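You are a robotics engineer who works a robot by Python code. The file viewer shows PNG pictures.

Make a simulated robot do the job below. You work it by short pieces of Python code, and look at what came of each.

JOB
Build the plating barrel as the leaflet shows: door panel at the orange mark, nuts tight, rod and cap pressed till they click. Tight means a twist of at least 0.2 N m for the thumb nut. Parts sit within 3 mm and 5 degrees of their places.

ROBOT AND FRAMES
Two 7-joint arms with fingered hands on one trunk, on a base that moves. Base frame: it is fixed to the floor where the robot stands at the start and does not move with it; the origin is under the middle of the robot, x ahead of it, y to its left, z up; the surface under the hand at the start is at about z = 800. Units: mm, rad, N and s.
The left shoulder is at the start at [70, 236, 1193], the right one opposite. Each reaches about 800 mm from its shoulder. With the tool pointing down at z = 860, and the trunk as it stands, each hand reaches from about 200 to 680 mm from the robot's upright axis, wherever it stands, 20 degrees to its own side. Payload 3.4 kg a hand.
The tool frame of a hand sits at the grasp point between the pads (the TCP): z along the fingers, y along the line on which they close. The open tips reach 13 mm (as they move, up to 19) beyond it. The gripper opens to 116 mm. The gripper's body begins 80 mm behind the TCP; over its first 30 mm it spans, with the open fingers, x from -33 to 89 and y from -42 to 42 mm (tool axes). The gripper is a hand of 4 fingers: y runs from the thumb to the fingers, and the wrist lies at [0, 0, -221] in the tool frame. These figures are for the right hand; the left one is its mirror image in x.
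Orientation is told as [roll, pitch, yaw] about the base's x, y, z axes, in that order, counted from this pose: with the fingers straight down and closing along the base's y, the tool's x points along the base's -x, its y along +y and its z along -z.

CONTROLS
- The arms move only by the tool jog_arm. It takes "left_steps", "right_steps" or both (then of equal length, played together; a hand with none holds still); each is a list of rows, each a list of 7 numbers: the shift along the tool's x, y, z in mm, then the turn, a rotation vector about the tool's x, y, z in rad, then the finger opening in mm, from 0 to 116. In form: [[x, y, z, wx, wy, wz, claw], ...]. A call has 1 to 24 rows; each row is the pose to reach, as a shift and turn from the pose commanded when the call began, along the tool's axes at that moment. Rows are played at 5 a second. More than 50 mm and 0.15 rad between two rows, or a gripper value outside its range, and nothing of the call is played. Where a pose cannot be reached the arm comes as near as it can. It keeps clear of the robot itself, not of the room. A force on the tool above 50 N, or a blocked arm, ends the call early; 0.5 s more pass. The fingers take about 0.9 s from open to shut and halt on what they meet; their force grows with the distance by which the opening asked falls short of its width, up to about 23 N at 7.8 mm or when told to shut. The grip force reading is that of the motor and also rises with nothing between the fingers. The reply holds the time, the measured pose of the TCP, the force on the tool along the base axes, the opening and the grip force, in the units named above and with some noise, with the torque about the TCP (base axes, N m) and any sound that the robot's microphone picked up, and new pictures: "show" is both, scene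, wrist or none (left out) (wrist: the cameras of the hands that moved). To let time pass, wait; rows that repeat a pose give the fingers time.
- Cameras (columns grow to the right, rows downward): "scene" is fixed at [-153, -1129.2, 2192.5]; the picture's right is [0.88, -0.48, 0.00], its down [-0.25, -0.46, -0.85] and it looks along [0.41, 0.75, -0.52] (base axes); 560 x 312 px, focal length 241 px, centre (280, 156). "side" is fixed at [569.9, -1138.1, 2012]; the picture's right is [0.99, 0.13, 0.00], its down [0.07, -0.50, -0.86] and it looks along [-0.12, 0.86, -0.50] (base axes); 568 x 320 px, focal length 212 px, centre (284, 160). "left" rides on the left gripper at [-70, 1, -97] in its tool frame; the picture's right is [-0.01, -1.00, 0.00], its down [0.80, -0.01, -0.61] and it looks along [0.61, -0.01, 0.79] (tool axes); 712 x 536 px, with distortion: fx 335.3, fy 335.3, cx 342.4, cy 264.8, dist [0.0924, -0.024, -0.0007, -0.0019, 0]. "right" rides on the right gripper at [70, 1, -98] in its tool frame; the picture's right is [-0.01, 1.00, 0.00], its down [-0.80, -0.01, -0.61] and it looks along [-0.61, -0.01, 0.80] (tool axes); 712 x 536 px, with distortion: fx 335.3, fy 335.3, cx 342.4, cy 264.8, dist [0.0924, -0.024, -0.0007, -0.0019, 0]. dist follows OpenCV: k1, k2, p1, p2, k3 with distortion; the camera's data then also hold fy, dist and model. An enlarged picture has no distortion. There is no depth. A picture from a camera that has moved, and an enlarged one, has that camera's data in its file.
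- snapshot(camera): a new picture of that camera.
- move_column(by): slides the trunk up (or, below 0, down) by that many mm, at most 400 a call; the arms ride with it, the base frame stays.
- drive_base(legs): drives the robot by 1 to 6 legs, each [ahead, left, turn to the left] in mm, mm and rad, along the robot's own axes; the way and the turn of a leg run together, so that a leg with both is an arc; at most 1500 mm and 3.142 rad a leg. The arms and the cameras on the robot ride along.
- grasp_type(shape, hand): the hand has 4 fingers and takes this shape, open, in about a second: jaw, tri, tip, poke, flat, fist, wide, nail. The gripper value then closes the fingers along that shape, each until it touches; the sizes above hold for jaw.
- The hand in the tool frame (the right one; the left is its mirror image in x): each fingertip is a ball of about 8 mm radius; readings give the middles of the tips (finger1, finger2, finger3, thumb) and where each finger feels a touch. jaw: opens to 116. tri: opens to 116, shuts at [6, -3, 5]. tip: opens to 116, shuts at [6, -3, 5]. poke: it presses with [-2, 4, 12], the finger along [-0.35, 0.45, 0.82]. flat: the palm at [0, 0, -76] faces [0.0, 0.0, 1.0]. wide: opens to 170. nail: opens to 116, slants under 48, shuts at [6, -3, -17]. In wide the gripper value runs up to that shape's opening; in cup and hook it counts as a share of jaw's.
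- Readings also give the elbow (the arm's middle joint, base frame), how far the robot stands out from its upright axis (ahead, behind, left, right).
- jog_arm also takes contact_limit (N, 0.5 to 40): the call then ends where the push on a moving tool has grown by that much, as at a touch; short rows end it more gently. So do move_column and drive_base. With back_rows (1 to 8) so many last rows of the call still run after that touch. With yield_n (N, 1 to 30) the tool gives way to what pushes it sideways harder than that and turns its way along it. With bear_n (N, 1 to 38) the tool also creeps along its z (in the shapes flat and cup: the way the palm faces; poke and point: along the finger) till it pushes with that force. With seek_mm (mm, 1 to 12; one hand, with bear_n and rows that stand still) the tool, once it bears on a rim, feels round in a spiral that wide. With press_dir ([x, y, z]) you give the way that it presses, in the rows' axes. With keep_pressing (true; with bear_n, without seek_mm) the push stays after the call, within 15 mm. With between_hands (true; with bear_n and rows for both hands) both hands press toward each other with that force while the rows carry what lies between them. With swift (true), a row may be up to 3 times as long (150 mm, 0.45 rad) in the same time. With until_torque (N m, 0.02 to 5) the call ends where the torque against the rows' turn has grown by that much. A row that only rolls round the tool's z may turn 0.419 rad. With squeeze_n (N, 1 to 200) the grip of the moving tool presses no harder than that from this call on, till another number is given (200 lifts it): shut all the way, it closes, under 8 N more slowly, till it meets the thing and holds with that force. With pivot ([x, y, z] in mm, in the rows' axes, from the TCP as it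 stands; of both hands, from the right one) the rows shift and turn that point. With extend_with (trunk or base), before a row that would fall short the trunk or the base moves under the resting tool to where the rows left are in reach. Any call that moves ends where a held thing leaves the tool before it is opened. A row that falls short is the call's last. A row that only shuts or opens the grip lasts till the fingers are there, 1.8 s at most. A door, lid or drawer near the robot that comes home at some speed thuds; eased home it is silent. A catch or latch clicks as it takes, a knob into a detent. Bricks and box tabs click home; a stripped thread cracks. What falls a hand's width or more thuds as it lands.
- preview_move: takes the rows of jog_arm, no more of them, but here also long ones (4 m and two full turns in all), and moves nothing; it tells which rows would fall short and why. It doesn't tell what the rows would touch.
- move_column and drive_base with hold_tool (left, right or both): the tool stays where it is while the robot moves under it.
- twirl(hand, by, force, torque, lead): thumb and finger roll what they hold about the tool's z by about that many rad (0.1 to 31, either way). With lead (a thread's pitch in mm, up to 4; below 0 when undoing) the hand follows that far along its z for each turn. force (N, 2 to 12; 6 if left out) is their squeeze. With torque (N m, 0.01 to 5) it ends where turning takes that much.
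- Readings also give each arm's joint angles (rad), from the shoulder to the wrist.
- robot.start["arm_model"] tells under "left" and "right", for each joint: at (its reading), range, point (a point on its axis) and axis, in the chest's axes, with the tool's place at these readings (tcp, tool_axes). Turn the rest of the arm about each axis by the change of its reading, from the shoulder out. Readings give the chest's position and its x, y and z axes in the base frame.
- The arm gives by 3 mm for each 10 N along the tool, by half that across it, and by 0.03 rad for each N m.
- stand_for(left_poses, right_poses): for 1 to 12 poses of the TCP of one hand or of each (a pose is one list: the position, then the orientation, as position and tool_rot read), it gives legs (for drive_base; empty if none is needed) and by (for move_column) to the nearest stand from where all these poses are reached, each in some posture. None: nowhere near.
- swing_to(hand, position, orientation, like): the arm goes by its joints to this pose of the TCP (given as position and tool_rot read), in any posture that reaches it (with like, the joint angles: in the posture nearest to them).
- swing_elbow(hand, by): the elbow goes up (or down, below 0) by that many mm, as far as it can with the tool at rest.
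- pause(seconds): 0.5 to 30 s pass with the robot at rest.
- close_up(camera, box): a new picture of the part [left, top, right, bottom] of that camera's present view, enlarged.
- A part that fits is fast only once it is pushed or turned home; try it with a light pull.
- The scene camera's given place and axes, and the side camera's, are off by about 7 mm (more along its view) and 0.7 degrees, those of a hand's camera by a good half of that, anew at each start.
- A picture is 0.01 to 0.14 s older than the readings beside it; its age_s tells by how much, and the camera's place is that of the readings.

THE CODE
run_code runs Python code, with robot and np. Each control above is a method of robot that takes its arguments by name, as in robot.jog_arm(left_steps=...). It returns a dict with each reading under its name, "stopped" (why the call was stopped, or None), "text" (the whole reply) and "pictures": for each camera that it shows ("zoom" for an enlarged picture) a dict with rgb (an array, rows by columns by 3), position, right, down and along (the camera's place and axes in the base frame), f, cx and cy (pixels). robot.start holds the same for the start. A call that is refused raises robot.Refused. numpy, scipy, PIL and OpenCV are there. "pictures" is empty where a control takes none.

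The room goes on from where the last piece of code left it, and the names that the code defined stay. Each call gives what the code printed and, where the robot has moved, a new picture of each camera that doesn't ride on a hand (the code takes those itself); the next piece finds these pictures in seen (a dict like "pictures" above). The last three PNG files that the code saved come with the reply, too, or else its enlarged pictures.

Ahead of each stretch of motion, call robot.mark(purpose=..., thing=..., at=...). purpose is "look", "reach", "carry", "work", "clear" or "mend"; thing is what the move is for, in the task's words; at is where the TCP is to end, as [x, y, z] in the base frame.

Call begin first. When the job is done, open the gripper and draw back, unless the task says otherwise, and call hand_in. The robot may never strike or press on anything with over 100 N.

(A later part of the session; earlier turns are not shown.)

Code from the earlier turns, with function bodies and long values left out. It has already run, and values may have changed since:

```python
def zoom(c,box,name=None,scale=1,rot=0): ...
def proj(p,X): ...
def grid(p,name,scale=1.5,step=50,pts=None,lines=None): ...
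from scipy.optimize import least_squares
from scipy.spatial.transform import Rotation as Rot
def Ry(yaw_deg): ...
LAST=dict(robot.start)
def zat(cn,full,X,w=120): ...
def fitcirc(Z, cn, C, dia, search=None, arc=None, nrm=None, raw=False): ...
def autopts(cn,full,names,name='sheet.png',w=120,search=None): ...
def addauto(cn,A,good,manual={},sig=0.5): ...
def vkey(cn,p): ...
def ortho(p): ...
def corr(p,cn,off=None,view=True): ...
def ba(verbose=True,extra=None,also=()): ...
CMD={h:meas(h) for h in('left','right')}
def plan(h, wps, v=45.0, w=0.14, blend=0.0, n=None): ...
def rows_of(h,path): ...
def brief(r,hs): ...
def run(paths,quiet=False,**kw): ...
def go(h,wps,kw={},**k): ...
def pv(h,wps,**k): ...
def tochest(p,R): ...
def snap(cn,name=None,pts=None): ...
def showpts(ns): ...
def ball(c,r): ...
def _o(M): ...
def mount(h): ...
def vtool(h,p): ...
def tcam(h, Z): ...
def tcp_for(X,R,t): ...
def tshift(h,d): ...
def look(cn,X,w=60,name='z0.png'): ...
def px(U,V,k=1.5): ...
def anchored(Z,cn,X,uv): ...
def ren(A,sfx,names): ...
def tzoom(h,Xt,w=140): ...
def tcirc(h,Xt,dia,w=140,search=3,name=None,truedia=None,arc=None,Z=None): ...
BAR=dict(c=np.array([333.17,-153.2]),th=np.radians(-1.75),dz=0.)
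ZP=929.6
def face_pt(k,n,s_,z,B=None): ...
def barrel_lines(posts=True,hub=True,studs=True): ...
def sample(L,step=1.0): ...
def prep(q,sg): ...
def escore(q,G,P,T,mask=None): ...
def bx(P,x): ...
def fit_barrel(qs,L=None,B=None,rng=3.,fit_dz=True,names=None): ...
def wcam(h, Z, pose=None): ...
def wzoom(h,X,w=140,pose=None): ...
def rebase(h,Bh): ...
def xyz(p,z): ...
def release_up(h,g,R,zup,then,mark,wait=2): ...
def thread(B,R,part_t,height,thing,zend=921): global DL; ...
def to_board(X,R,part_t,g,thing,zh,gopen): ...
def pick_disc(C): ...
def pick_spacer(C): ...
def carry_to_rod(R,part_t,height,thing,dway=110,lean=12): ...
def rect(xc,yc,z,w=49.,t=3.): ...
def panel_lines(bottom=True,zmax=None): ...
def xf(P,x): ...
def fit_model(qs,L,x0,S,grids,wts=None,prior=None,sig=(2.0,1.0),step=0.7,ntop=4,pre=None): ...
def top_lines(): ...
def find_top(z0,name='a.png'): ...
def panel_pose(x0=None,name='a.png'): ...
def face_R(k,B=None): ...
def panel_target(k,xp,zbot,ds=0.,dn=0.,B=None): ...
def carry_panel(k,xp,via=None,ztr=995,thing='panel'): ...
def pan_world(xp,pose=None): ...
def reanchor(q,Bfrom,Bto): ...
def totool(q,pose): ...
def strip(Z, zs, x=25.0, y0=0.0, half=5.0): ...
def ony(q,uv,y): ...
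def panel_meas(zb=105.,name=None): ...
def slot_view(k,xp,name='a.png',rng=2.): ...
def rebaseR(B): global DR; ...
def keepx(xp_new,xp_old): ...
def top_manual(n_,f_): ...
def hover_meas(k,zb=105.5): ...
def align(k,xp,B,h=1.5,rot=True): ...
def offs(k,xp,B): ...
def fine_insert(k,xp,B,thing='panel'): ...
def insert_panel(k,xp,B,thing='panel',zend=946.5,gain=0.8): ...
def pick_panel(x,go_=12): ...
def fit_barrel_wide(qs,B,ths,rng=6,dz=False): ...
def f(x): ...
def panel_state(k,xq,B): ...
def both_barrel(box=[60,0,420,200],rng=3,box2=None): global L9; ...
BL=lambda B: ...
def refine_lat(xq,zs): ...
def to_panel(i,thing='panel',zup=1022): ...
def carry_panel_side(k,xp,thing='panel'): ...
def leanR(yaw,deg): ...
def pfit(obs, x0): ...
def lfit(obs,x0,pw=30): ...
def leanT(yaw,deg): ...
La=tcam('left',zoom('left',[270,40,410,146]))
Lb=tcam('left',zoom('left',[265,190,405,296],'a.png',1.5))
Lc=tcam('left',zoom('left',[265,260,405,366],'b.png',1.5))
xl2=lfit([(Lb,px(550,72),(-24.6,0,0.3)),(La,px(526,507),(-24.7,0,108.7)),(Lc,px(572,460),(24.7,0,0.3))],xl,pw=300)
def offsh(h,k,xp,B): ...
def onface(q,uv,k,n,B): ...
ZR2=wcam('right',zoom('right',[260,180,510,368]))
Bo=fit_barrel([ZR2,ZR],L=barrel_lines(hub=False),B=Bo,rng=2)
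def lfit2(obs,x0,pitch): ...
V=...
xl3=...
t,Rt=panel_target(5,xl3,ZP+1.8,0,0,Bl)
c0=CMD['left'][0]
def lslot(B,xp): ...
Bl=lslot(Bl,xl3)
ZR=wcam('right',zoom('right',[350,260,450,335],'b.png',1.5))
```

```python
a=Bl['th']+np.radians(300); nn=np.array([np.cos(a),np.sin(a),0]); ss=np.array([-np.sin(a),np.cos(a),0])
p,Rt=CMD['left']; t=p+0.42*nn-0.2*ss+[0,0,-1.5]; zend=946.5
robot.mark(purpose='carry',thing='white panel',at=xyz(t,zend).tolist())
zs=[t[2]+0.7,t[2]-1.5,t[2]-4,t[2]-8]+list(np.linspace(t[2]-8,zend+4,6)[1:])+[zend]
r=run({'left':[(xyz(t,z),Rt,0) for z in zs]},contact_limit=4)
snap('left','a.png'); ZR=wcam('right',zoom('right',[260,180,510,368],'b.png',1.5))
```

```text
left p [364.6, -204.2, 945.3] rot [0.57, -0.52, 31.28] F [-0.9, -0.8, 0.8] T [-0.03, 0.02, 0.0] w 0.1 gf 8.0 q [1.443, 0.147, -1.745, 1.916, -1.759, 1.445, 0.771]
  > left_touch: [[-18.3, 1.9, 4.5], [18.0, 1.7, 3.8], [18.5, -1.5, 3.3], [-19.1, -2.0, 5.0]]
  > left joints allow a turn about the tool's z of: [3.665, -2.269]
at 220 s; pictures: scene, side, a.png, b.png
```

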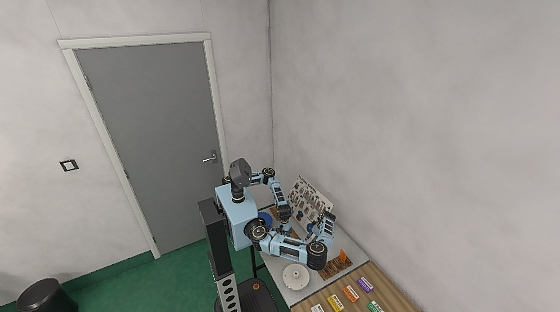

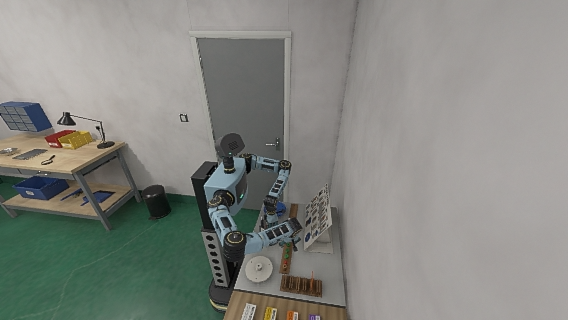

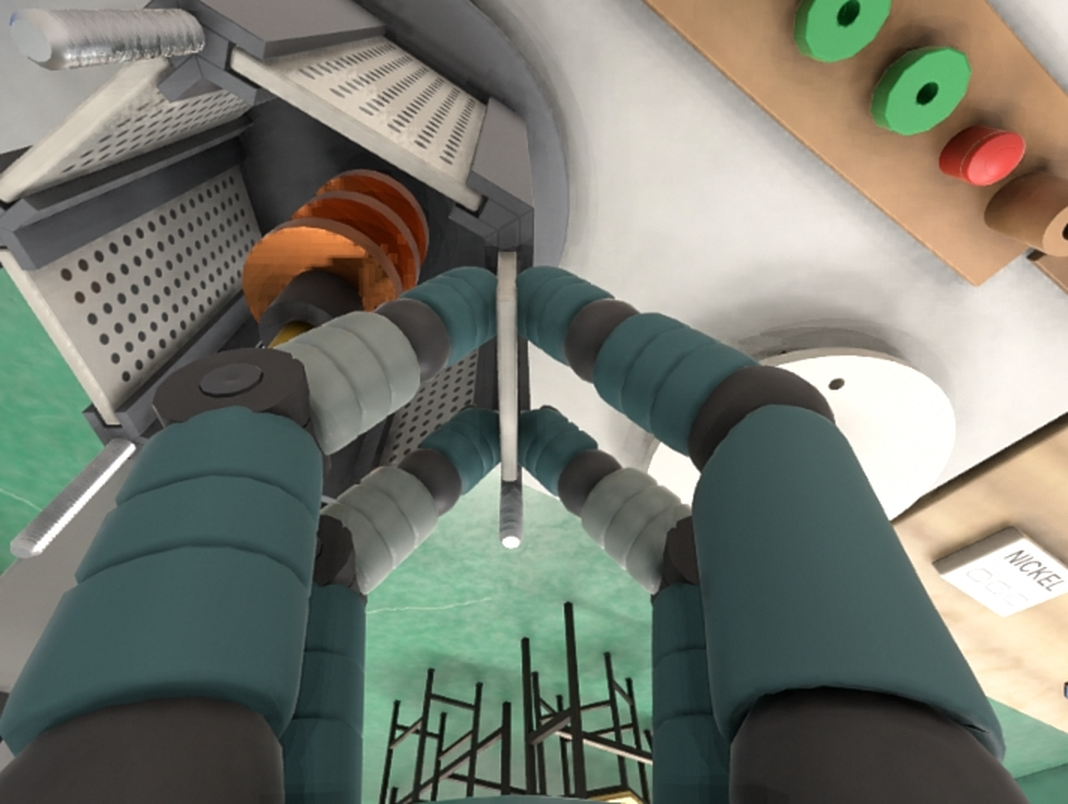

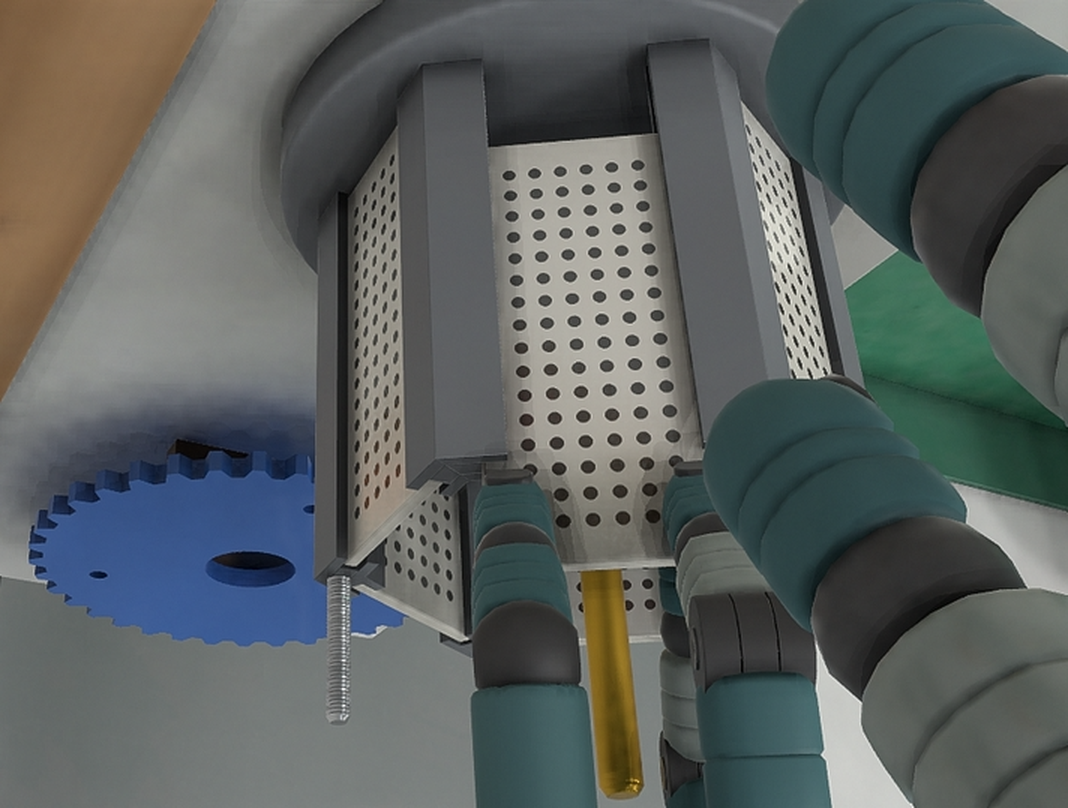

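```python
p,R=CMD['left']; PLO=np.array([440,-10,1060.])
robot.mark(purpose='clear',thing='white panel',at=PLO.tolist())
r=run({'left':[(p,R,13)]},quiet=True); print([l for l in r['text'].split('\n') if 'heard' in l or 'stop' in l])
ZR=wcam('right',zoom('right',[260,180,510,368],'b.png',1.5))
```

```text
[]
at 221 s; pictures: scene, side, b.png
```

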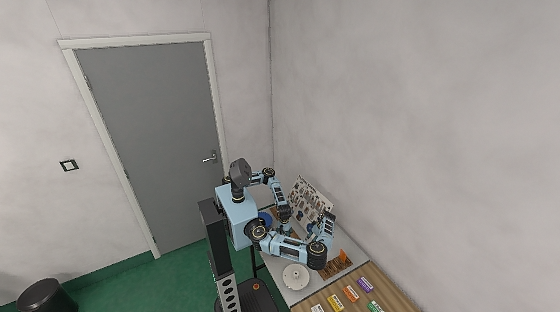

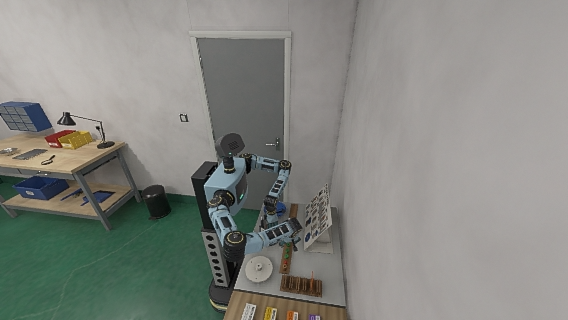

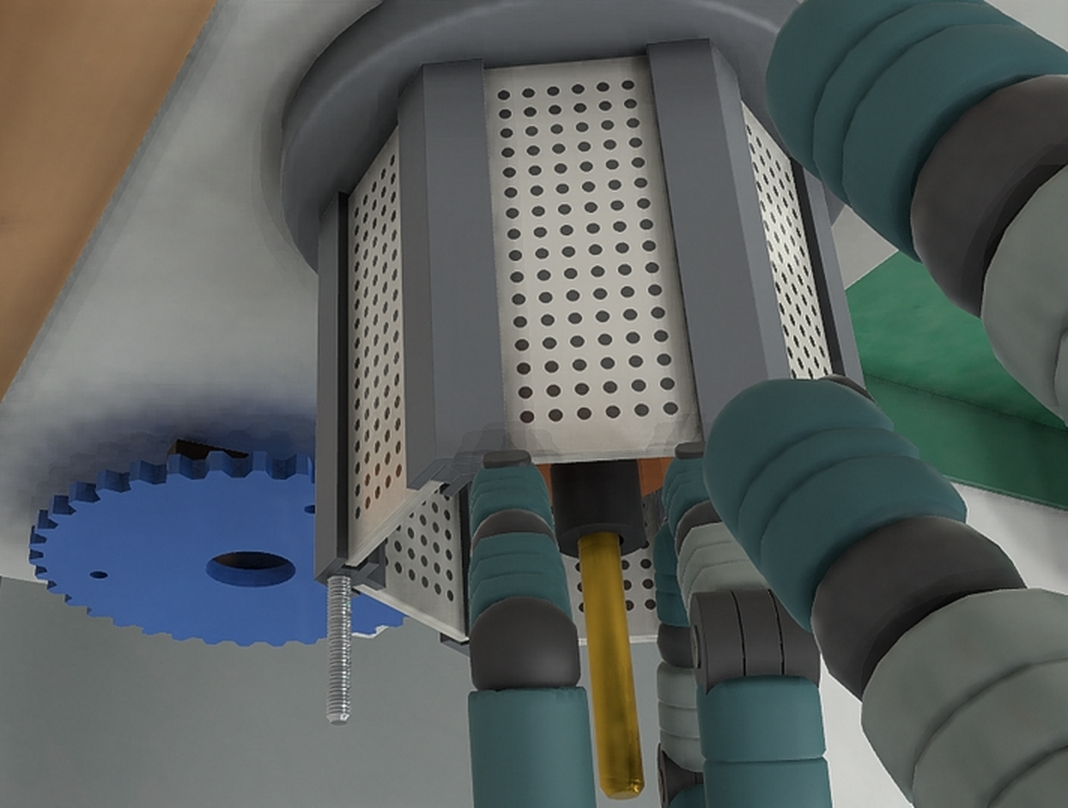

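```python
p,R=CMD['left']
pl=plan('left',[(xyz(p,1020),R,13,26),(xyz(p,1040)+[25,35,0],Ry(38),30,40),(PLO,Ry(54),96,40)],blend=0.5)
X=np.array([634.0,-469.2,918.3]); Rp=Ry(87.6); tt=X+[0,0,24]
pr=plan('right',[(tt+[-12,8,30],Rp,16,40),(tt,Rp,16,14)],blend=0.5,n=len(pl))
print(len(pl))
robot.mark(purpose='reach',thing='orange door panel',at=X.tolist())
r=run({'left':pl,'right':pr})
Z=tcam('right',zoom('right',[200,60,490,278],'a.png',1))
snap('left','b.png');
```

```text
9
left p [442.1, -7.8, 1058.1] rot [-0.17, -0.29, 53.97] F [-0.4, -0.1, 1.1] T [0.01, -0.01, 0.04] w 96.3 gf 0.0 q [1.616, 0.883, -1.527, 2.159, -1.511, 1.621, 0.651]
right p [634.9, -470.2, 941.7] rot [0.0, -0.06, 87.55] F [0.3, -0.1, 0.4] T [-0.01, 0.01, 0.0] w 16.1 gf 0.0 q [1.646, 0.705, -2.021, 1.131, -1.339, 1.232, 0.415]
  > left joints allow a turn about the tool's z of: [3.665, -2.269]
  > right joints allow a turn about the tool's z of: [2.618, -3.316]
at 224 s; pictures: scene, side, a.png, b.png
```

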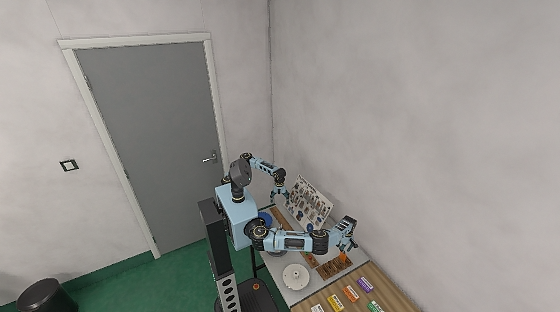

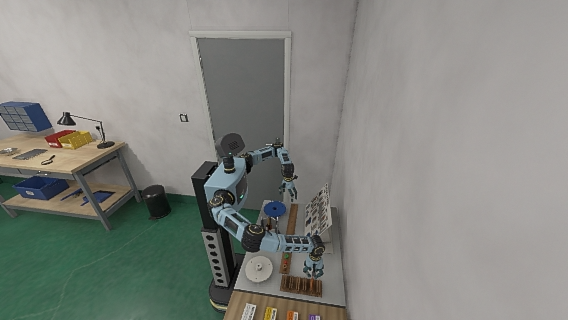

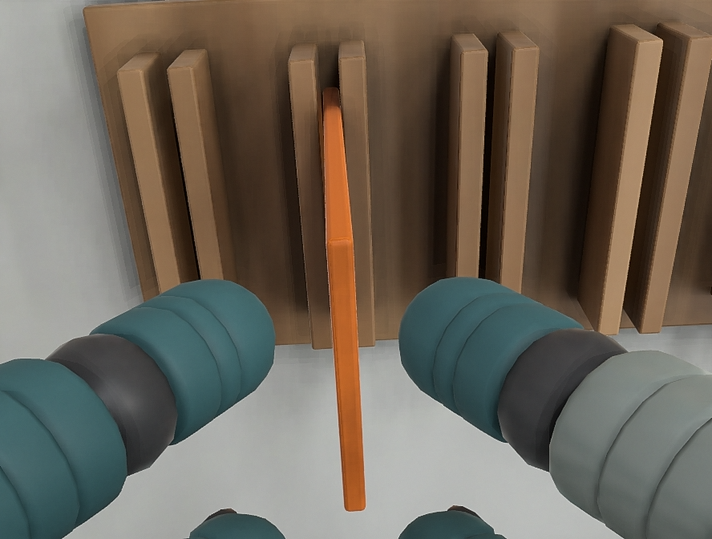

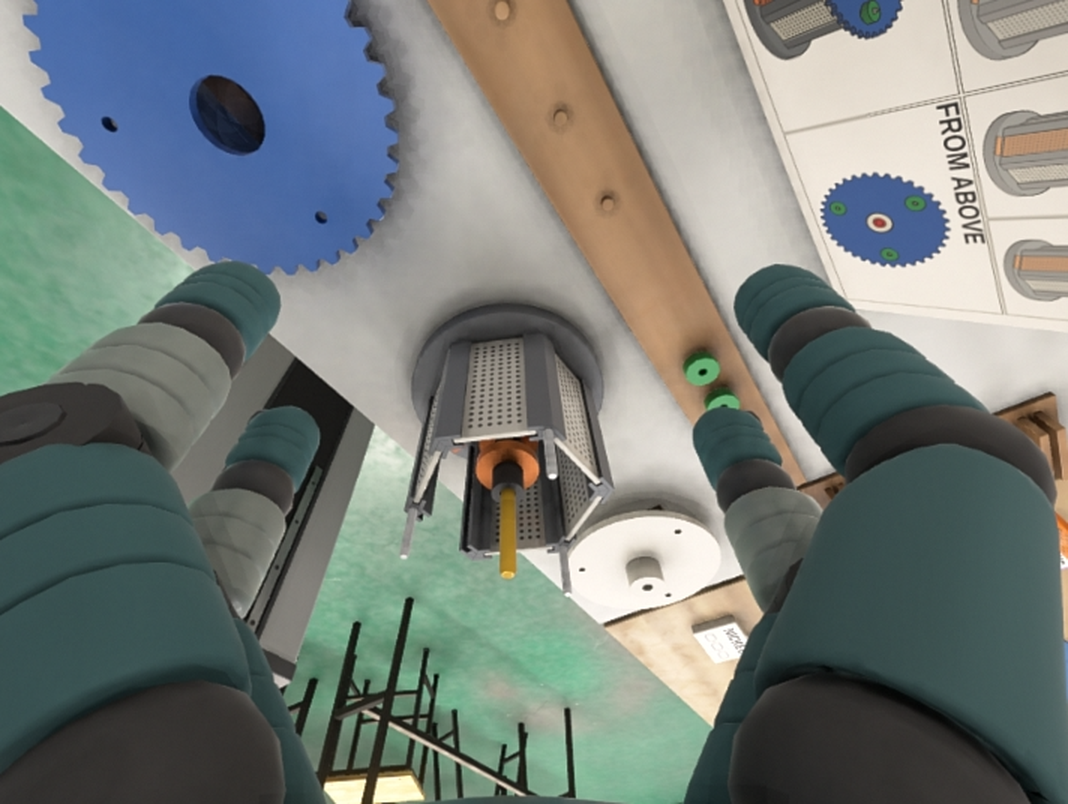

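```python
x=top_manual((341,241),(355,511))
xo=lfit([(Z,(341,241),(24.6,0,0.3)),(Z,(331,88),(24.7,0,108.7)),(Z,(355,511),(-24.7,0,0.3))],[0,0,24,0,0,0],pw=300)
```

```text
top [-0.94  1.59 22.6 ] -1.7228150364700792
[-0.79  1.6  22.12] [ 1.59  0.06 -1.72] [-0.  -0.2  0.   0.2 -0.   0.1  0.3]
at 224 s; pictures: 582_zoom.png
```

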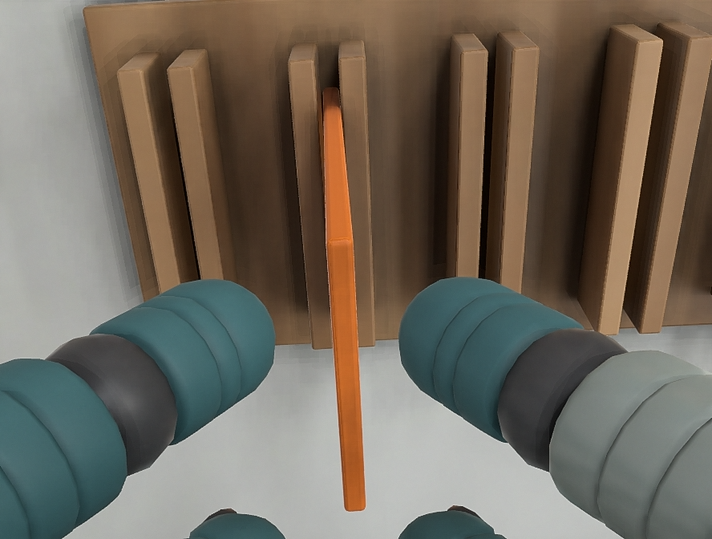

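```python
R=CMD['right'][1]@Rot.from_rotvec([0,0,np.radians(-1.5)]).as_matrix()
p=tshift('right',[xo[0],0.4,xo[2]+7])
r=run({'right':[(p+[0,0,17],R,13),(p+[0,0,6],R,11),(p,R,10),(p,R,0),(p,R,0)]},squeeze_n=8); print(r['right_fingertips'])
Z=tcam('right',zoom('right',[200,100,490,378],'a.png',1))
```

```text
right p [635.1, -467.4, 912.6] rot [0.0, -0.23, 89.09] F [-0.2, 0.1, 0.4] T [0.01, -0.02, 0.02] w 0.0 gf 7.9 q [1.581, 0.677, -2.019, 1.087, -1.346, 1.183, 0.379]
  > left_mean force: [-0.16, -0.34, 0.28]
  > right_mean force: [0.01, -0.22, 0.68]
  > right_touch: [[18.8, 3.0, 5.5], [-19.5, 2.7, 4.1], [-19.2, -2.2, 4.5], [18.5, -0.8, 4.7]]
  > right joints allow a turn about the tool's z of: [2.618, -3.316]
[[19.9, 8.6, 4.8], [-18.7, 7.2, 4.2], [-18.2, -6.8, 4.7], [18.5, -7.2, 5.4]]
at 226 s; pictures: scene, side, a.png
```

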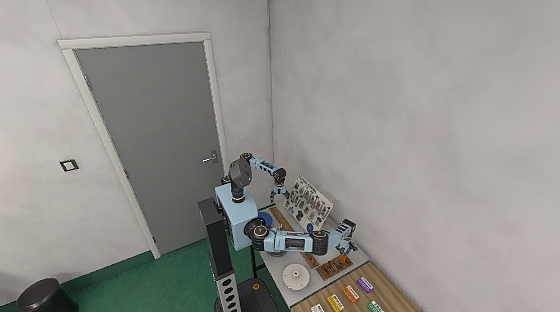

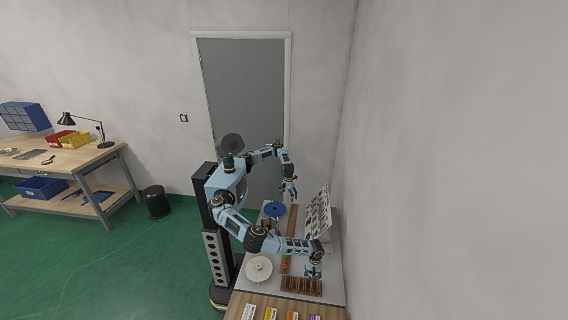

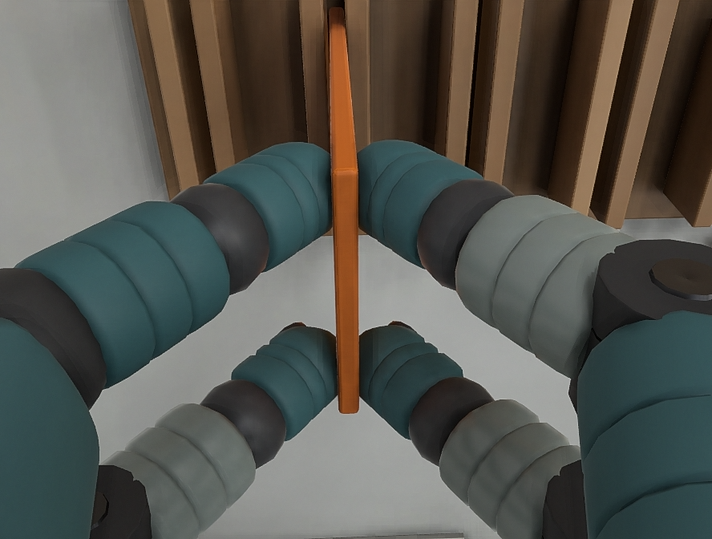

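```python
xo=lfit([(Z,(344,171),(24.6,0,0.3)),(Z,(337,8),(24.7,0,108.7)),(Z,(348,413),(-24.7,0,0.3))],[0,0,-7,0,0,0],pw=1000)
xo0=np.array([xo[0],0.2,xo[2],0.008,0,0])
BR=dict(c=BAR['c']+[1.0,-2.8],th=BAR['th'],dz=-0.3)
t,Rt=panel_target(3,xo0,938.5,3.0,0,BR); print(t,face_pt(3,55,3,0,BR))
p,R=CMD['right']
w=[(p+[0,0,25],R,0,12),(p+[0,0,62],R,0,22),(np.array([570,-405,1050.]),R,0,42),(np.array([420,-245,1106.]),Rt,0,45),(np.array([310,-175,1108.]),Rt,0,40),(t+[2,-3,45],Rt,0,26),(t+[0,-1,12],Rt,0,18),(t,Rt,0,10)]
pv('right',w,blend=0.5)
robot.mark(purpose='carry',thing='orange door panel',at=t.tolist())
r=go('right',w,blend=0.5)
ZA=wcam('right',zoom('right',[190,0,490,226])); ZB=wcam('right',zoom('right',[270,40,410,146]))
BR=fit_barrel([ZA,ZB],L=barrel_lines(hub=False),B=BR,rng=5)
grid(ZA,'a.png',1.5,0,lines=BL(BR)); grid(ZB,'b.png',1.5,0,lines=BL(BR))
ZL=wcam('left',zoom('left',[220,270,440,436],'c.png',1.5))
```

```text
[ 0.75  0.88 -7.05] [ 1.32 -0.02  0.33] [ 0.   0.5 -0.  -0.6  0.  -0.3 -0.3]
[ 279.14 -165.93 1040.15] [ 279.03 -166.69   -0.3 ]
20 every row is in reach
right p [278.1, -164.0, 1038.6] rot [0.0, 0.17, 91.85] F [0.7, 0.5, -1.0] T [0.0, -0.01, -0.01] w 0.0 gf 7.9 q [2.114, 0.23, -1.845, 2.372, -1.269, 1.112, 1.96]
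  > right_touch: [[19.0, 2.5, 5.0], [-19.2, 1.8, 3.7], [-19.4, -1.2, 4.2], [19.0, -0.8, 5.8]]
  > right joints allow a turn about the tool's z of: [1.222, -4.363]
barrel c [ 333.78 -160.85] th 2.65 dz 2.50 score 1121 (off: 398)
at 231 s; pictures: scene, side, a.png, b.png, c.png
```

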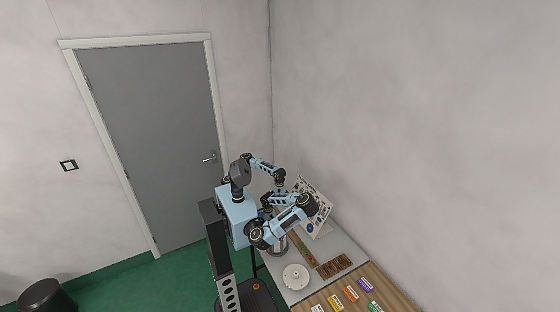

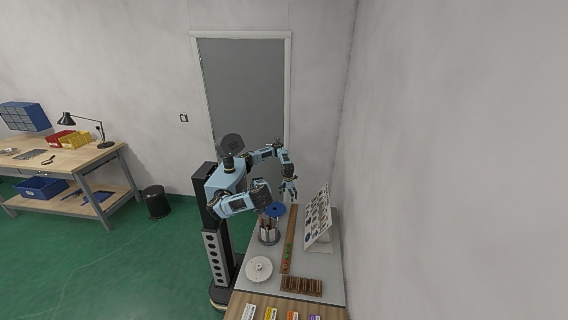

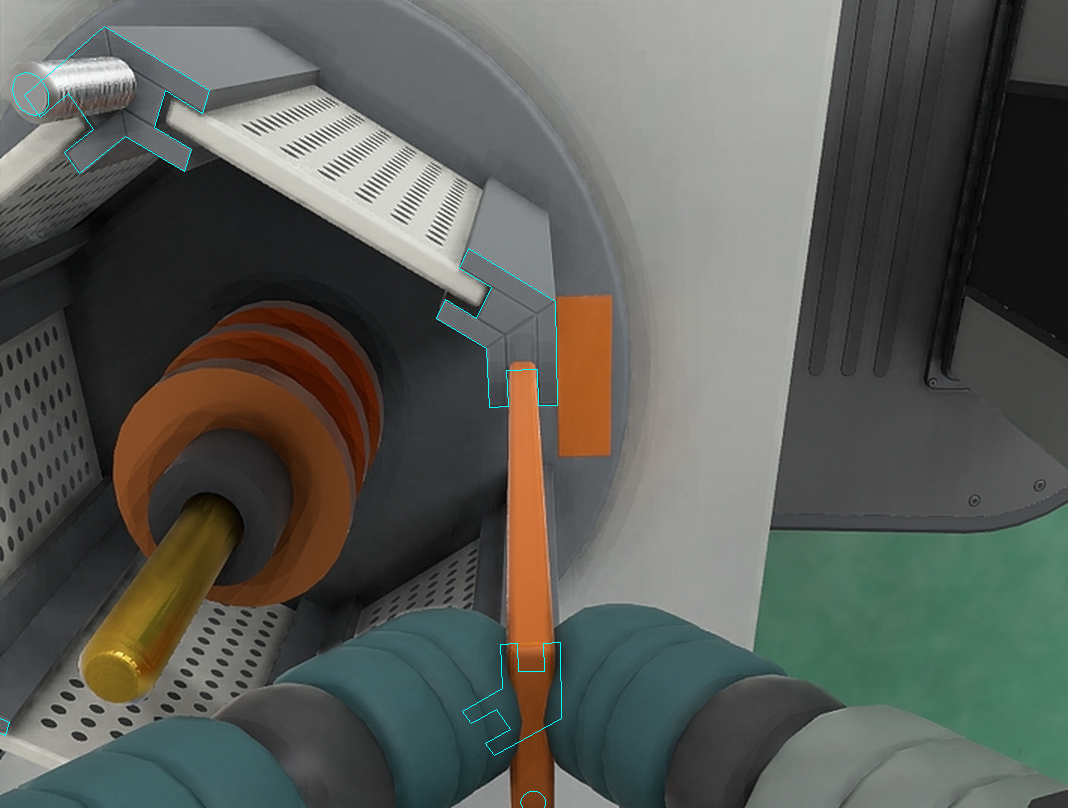

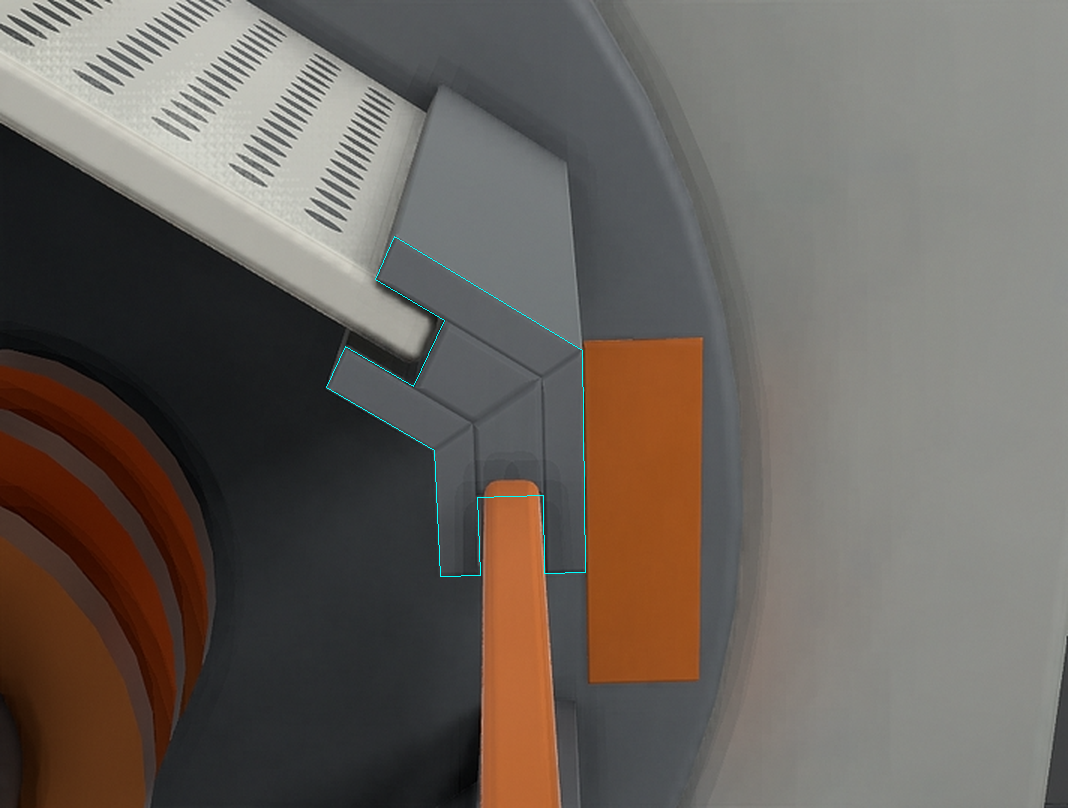

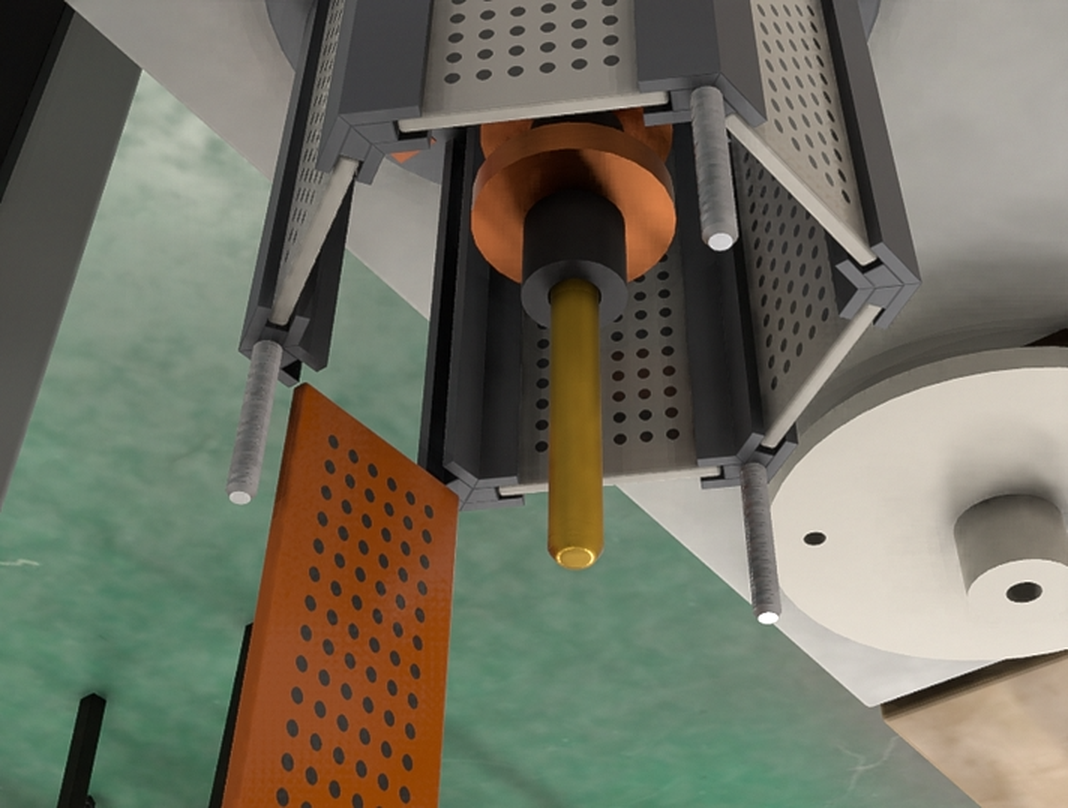

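```python
Ra=tcam('right',zoom('right',[270,40,410,146])); Rb=tcam('right',zoom('right',[270,160,410,266],'a.png',1.5)); Rc=tcam('right',zoom('right',[270,260,410,366],'b.png',1.5))
ZL2=wcam('left',zoom('left',[200,200,440,381])); BLo=fit_barrel([ZL,ZL2],L=barrel_lines(hub=False),rng=5)
V=[np.array([face_pt(k,60.4,34.87,z,BLo) for z in (821,ZP)]) for k in (5,0,1,2)]
grid(ZL2,'c.png',1.5,0,lines=BL(BLo)+V)
for UV in [(306,384),(244,807),(458,497),(439,807),(333,441),(429,511),(287,762),(407,762)]: print(UV,onface(ZL,px(*UV),3,53.0,BLo))
```

```text
barrel c [ 331.54 -161.1 ] th 2.37 dz 2.08 score 4666 (off: 1781)
(306, 384) [-21.73 933.47]
(244, 807) [ -20.35 1019.4 ]
(458, 497) [ 26.23 933.93]
(439, 807) [  26.59 1001.43]
(333, 441) [-12.23 941.97]
(429, 511) [ 17.48 942.28]
(287, 762) [ -12.41 1008.67]
(407, 762) [ 17.06 996.74]
at 231 s; pictures: a.png, b.png, c.png
```

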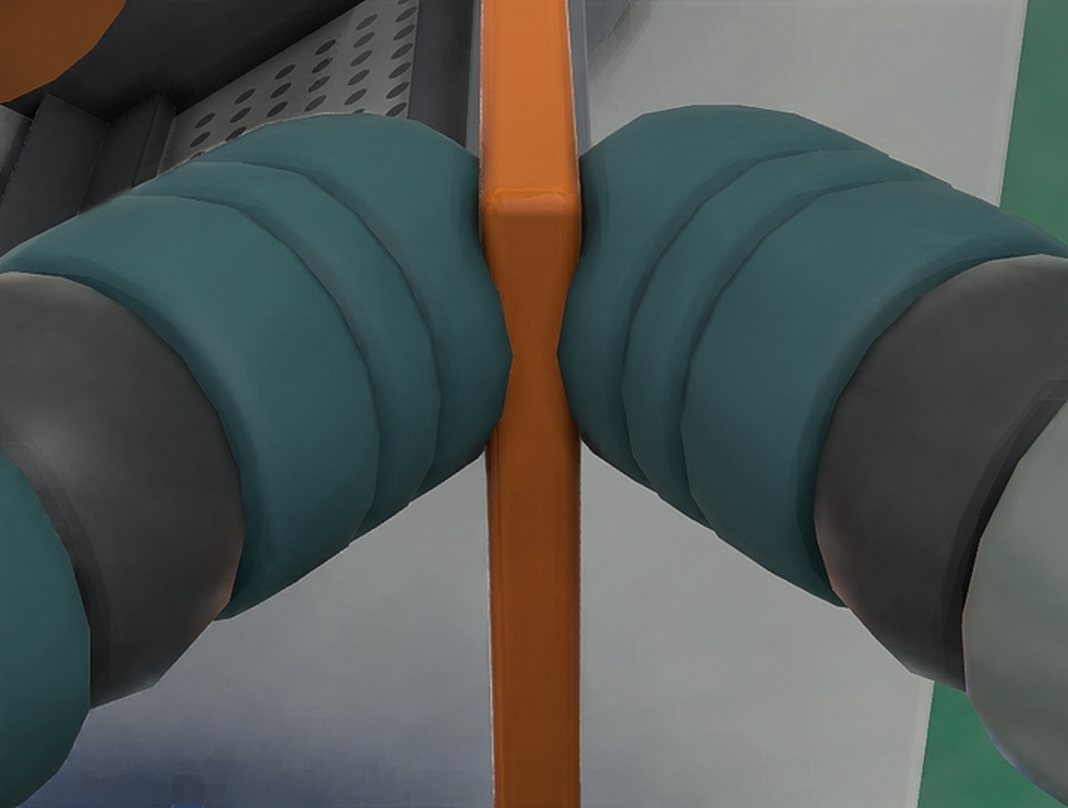

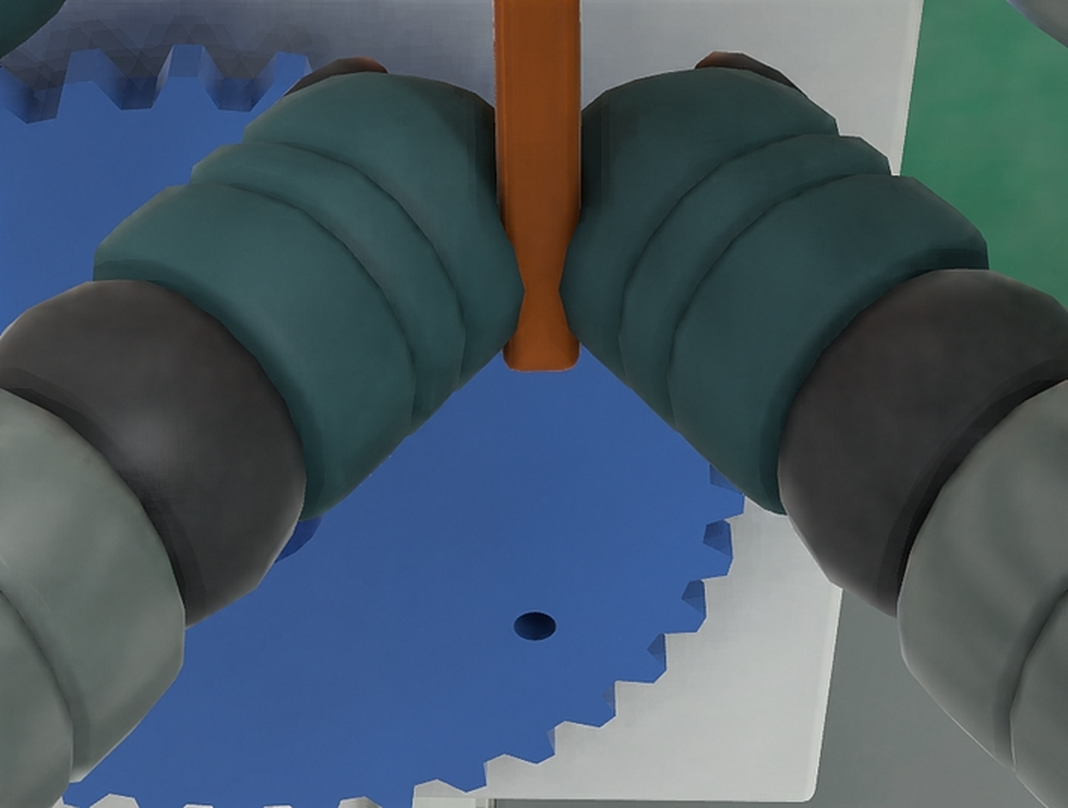

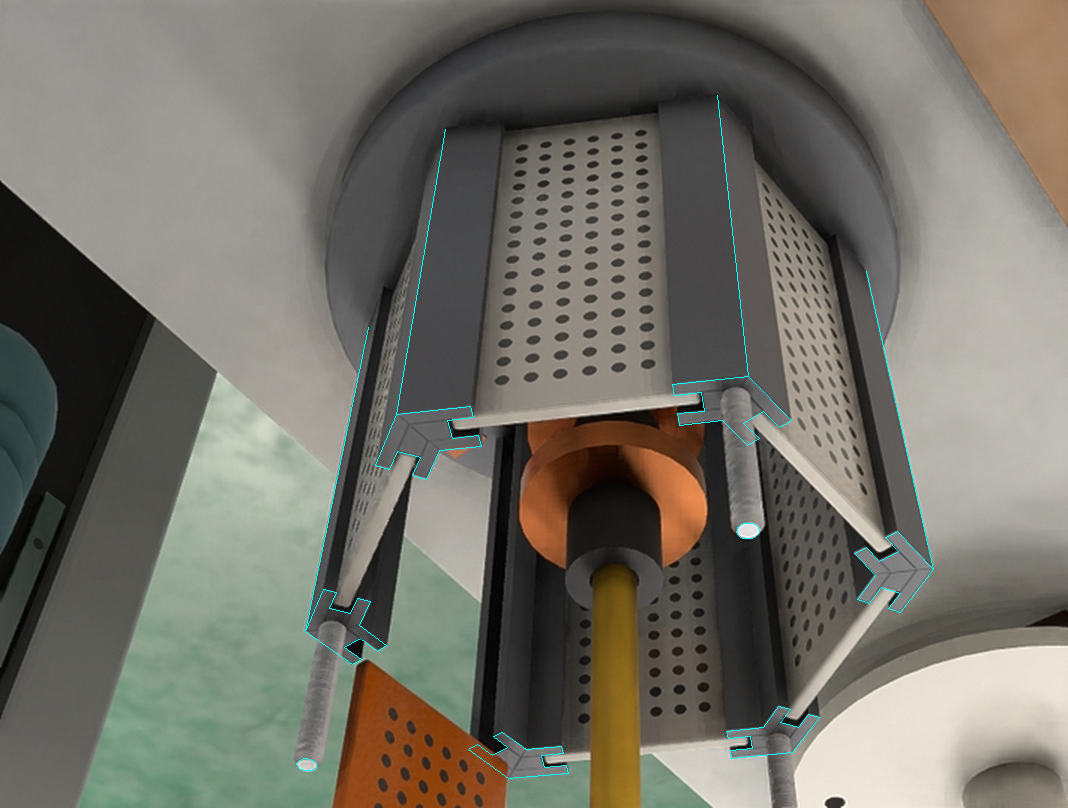

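```python
obs=[(Rb,px(530,195),(24.6,0,0.3)),(Ra,px(511,480),(24.7,0,108.7)),(Rc,px(541,370),(-24.7,0,0.3))]
xo1=lfit(obs,xo0,pw=30); offsh('right',3,xo1,BR)
xo2=lfit(obs,xo0,pw=1000); offsh('right',3,xo2,BR)
print(LAST['right_fingertips'],LAST['right_touch'])
ZL3=wcam('left',zoom('left',[200,380,360,500],'a.png',1.5))
```

```text
[ 0.82  0.87 -4.3 ] [ 0.93 -0.47  0.55] [ 0.   0.  -0.  -0.   0.  -0.  -0.2]
n,s,above [-0.27  2.48  3.36] tilt [ 0.48 -0.47  0.95]
[ 0.59  0.86 -4.03] [ 0.93 -0.22  0.54] [ 0.   2.6 -0.  -2.9  0.  -1.3 -3.8]
n,s,above [-0.26  2.73  3.09] tilt [ 0.47 -0.21  0.94]
[[19.9, 8.6, 4.8], [-18.7, 7.2, 4.2], [-19.4, -7.1, 3.9], [18.5, -7.2, 5.4]] [[19.0, 2.5, 5.0], [-19.2, 1.8, 3.7], [-19.4, -1.2, 4.2], [19.0, -0.8, 5.8]]
at 231 s; pictures: a.png
```

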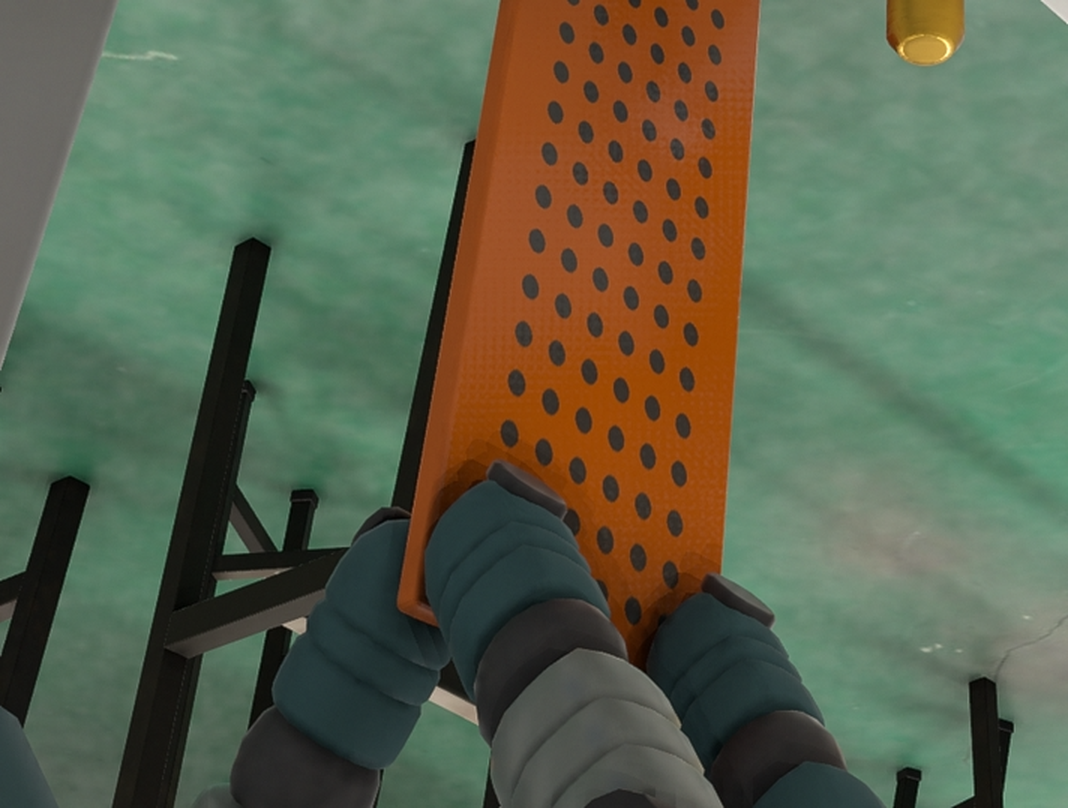

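```python
xo3=lfit2([(q,uv,P,w_) for (q,uv,P),w_ in zip(obs,(0.2,1,0.3))],xo1,np.radians(-0.25)); xo3[5]=np.radians(0.2)
xo3[1]+=24.7*np.radians(0.34)*0.5
o=offsh('right',3,xo3,BR)
t,Rt=panel_target(3,xo3,ZP+1.5,0,0,BR); c0=CMD['right'][0]
r=run({'right':[(xyz(t,c0[2]),Rt,0),(t,Rt,0)]})
def rslot(B,xp):
    ZA=wcam('right',zoom('right',[190,0,490,226])); ZB=wcam('right',zoom('right',[290,60,390,135])); 
    B=fit_barrel([ZA,ZB],L=barrel_lines(hub=False),B=B,rng=1.5); grid(ZB,'a.png',1.5,0,lines=BL(B)); offsh('right',3,xp,B); return B
BR=rslot(BR,xo3)
ZL=wcam('left',zoom('left',[260,320,340,380],'b.png',1.5))
```

```text
[ 0.33  0.86 -3.77] [ 0.93 -0.25  0.54] [ 0.   1.  -0.  -0.2  0.  -0.3]
n,s,above [-0.19  2.4   2.83] tilt [ 0.47 -0.25  0.6 ]
right p [279.9, -162.1, 1037.7] rot [0.86, 0.4, 92.82] F [0.1, -0.3, 0.1] T [0.0, -0.02, 0.02] w 0.0 gf 8.1 q [2.101, 0.22, -1.847, 2.353, -1.262, 1.117, 1.934]
  > right_touch: [[19.0, 2.8, 4.8], [-18.8, 3.1, 4.2], [-18.5, -1.9, 4.1], [18.9, -0.6, 5.0]]
  > right joints allow a turn about the tool's z of: [1.396, -4.363]
barrel c [ 333.81 -160.79] th 2.49 dz 2.89 score 1121 (off: 394)
n,s,above [0.04 0.22 1.11] tilt [-0.   -0.   -0.16]
at 231 s; pictures: scene, side, a.png, b.png
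```

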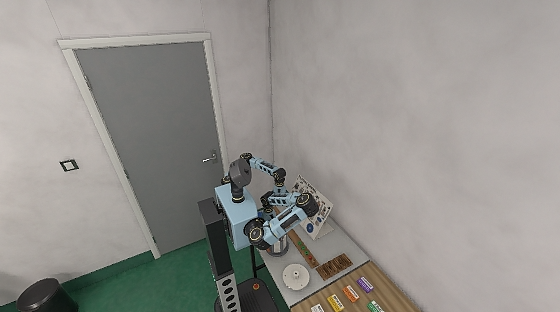

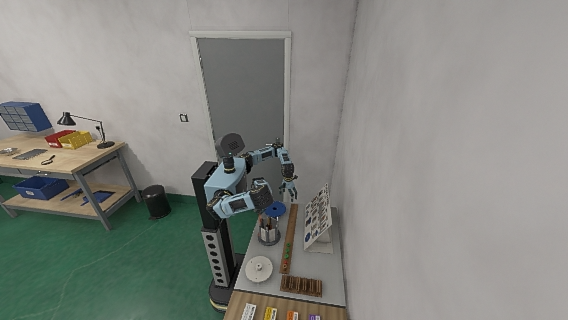

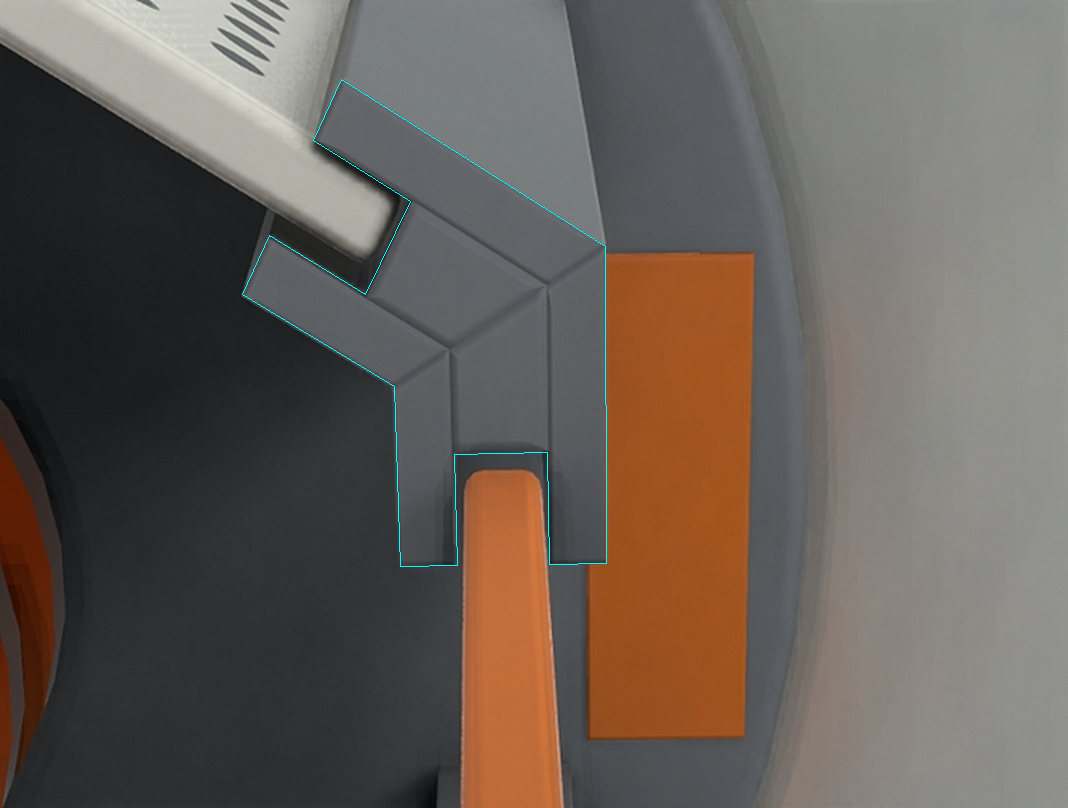

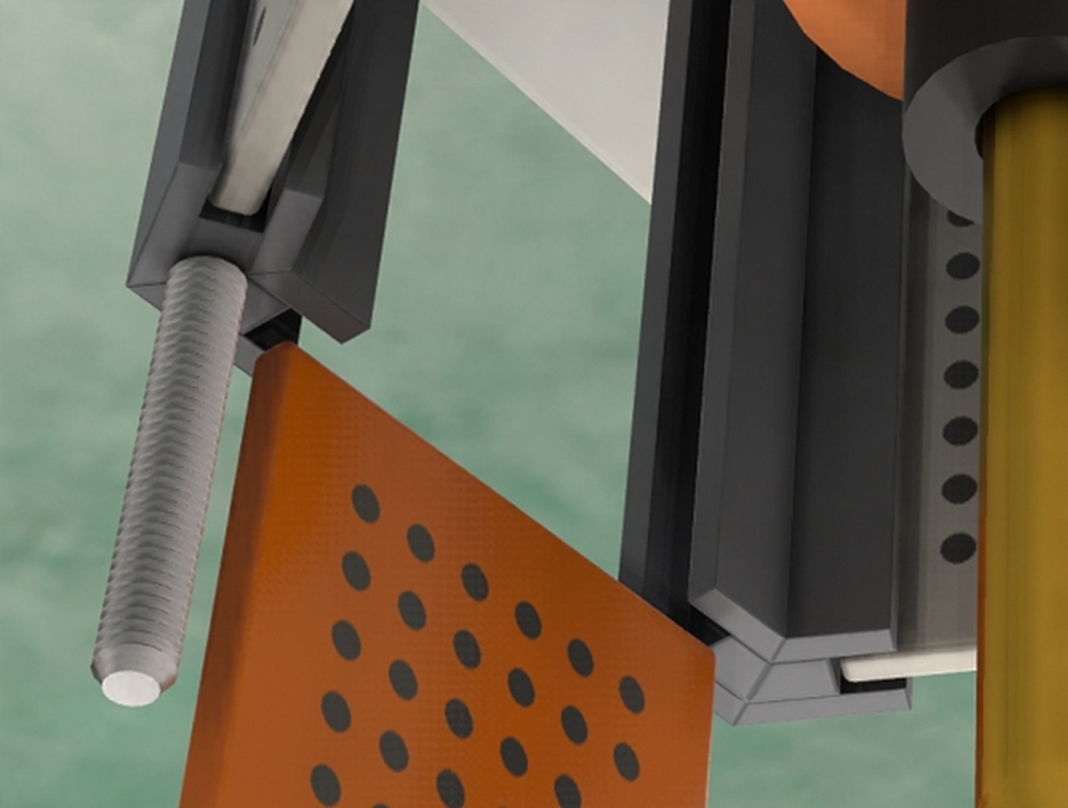

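```python
p,Rt=CMD['right']; t=p+[0,0,-1.1]; zend=946.5+2.5
robot.mark(purpose='carry',thing='orange door panel',at=xyz(t,946.5).tolist())
zs=[t[2]+0.3,t[2]-1.5,t[2]-4,t[2]-8]+list(np.linspace(t[2]-8,zend+4,6)[1:])+[zend]
r=run({'right':[(xyz(t,z),Rt,0) for z in zs]},contact_limit=4)
snap('right','a.png'); ZL=wcam('left',zoom('left',[220,250,440,416],'b.png',1.5))
```

```text
right p [281.1, -162.2, 948.6] rot [0.69, 0.17, 92.76] F [-1.7, 1.2, 1.5] T [-0.02, 0.03, 0.03] w 0.0 gf 7.9 q [1.96, 0.084, -2.091, 2.311, -1.574, 0.955, 2.068]
  > right_touch: [[19.1, 2.3, 6.0], [-19.3, 2.9, 4.9], [-18.9, -1.8, 4.4], [19.0, -2.6, 5.4]]
  > right joints allow a turn about the tool's z of: [0.873, -5.061]
at 236 s; pictures: scene, side, a.png, b.png
```

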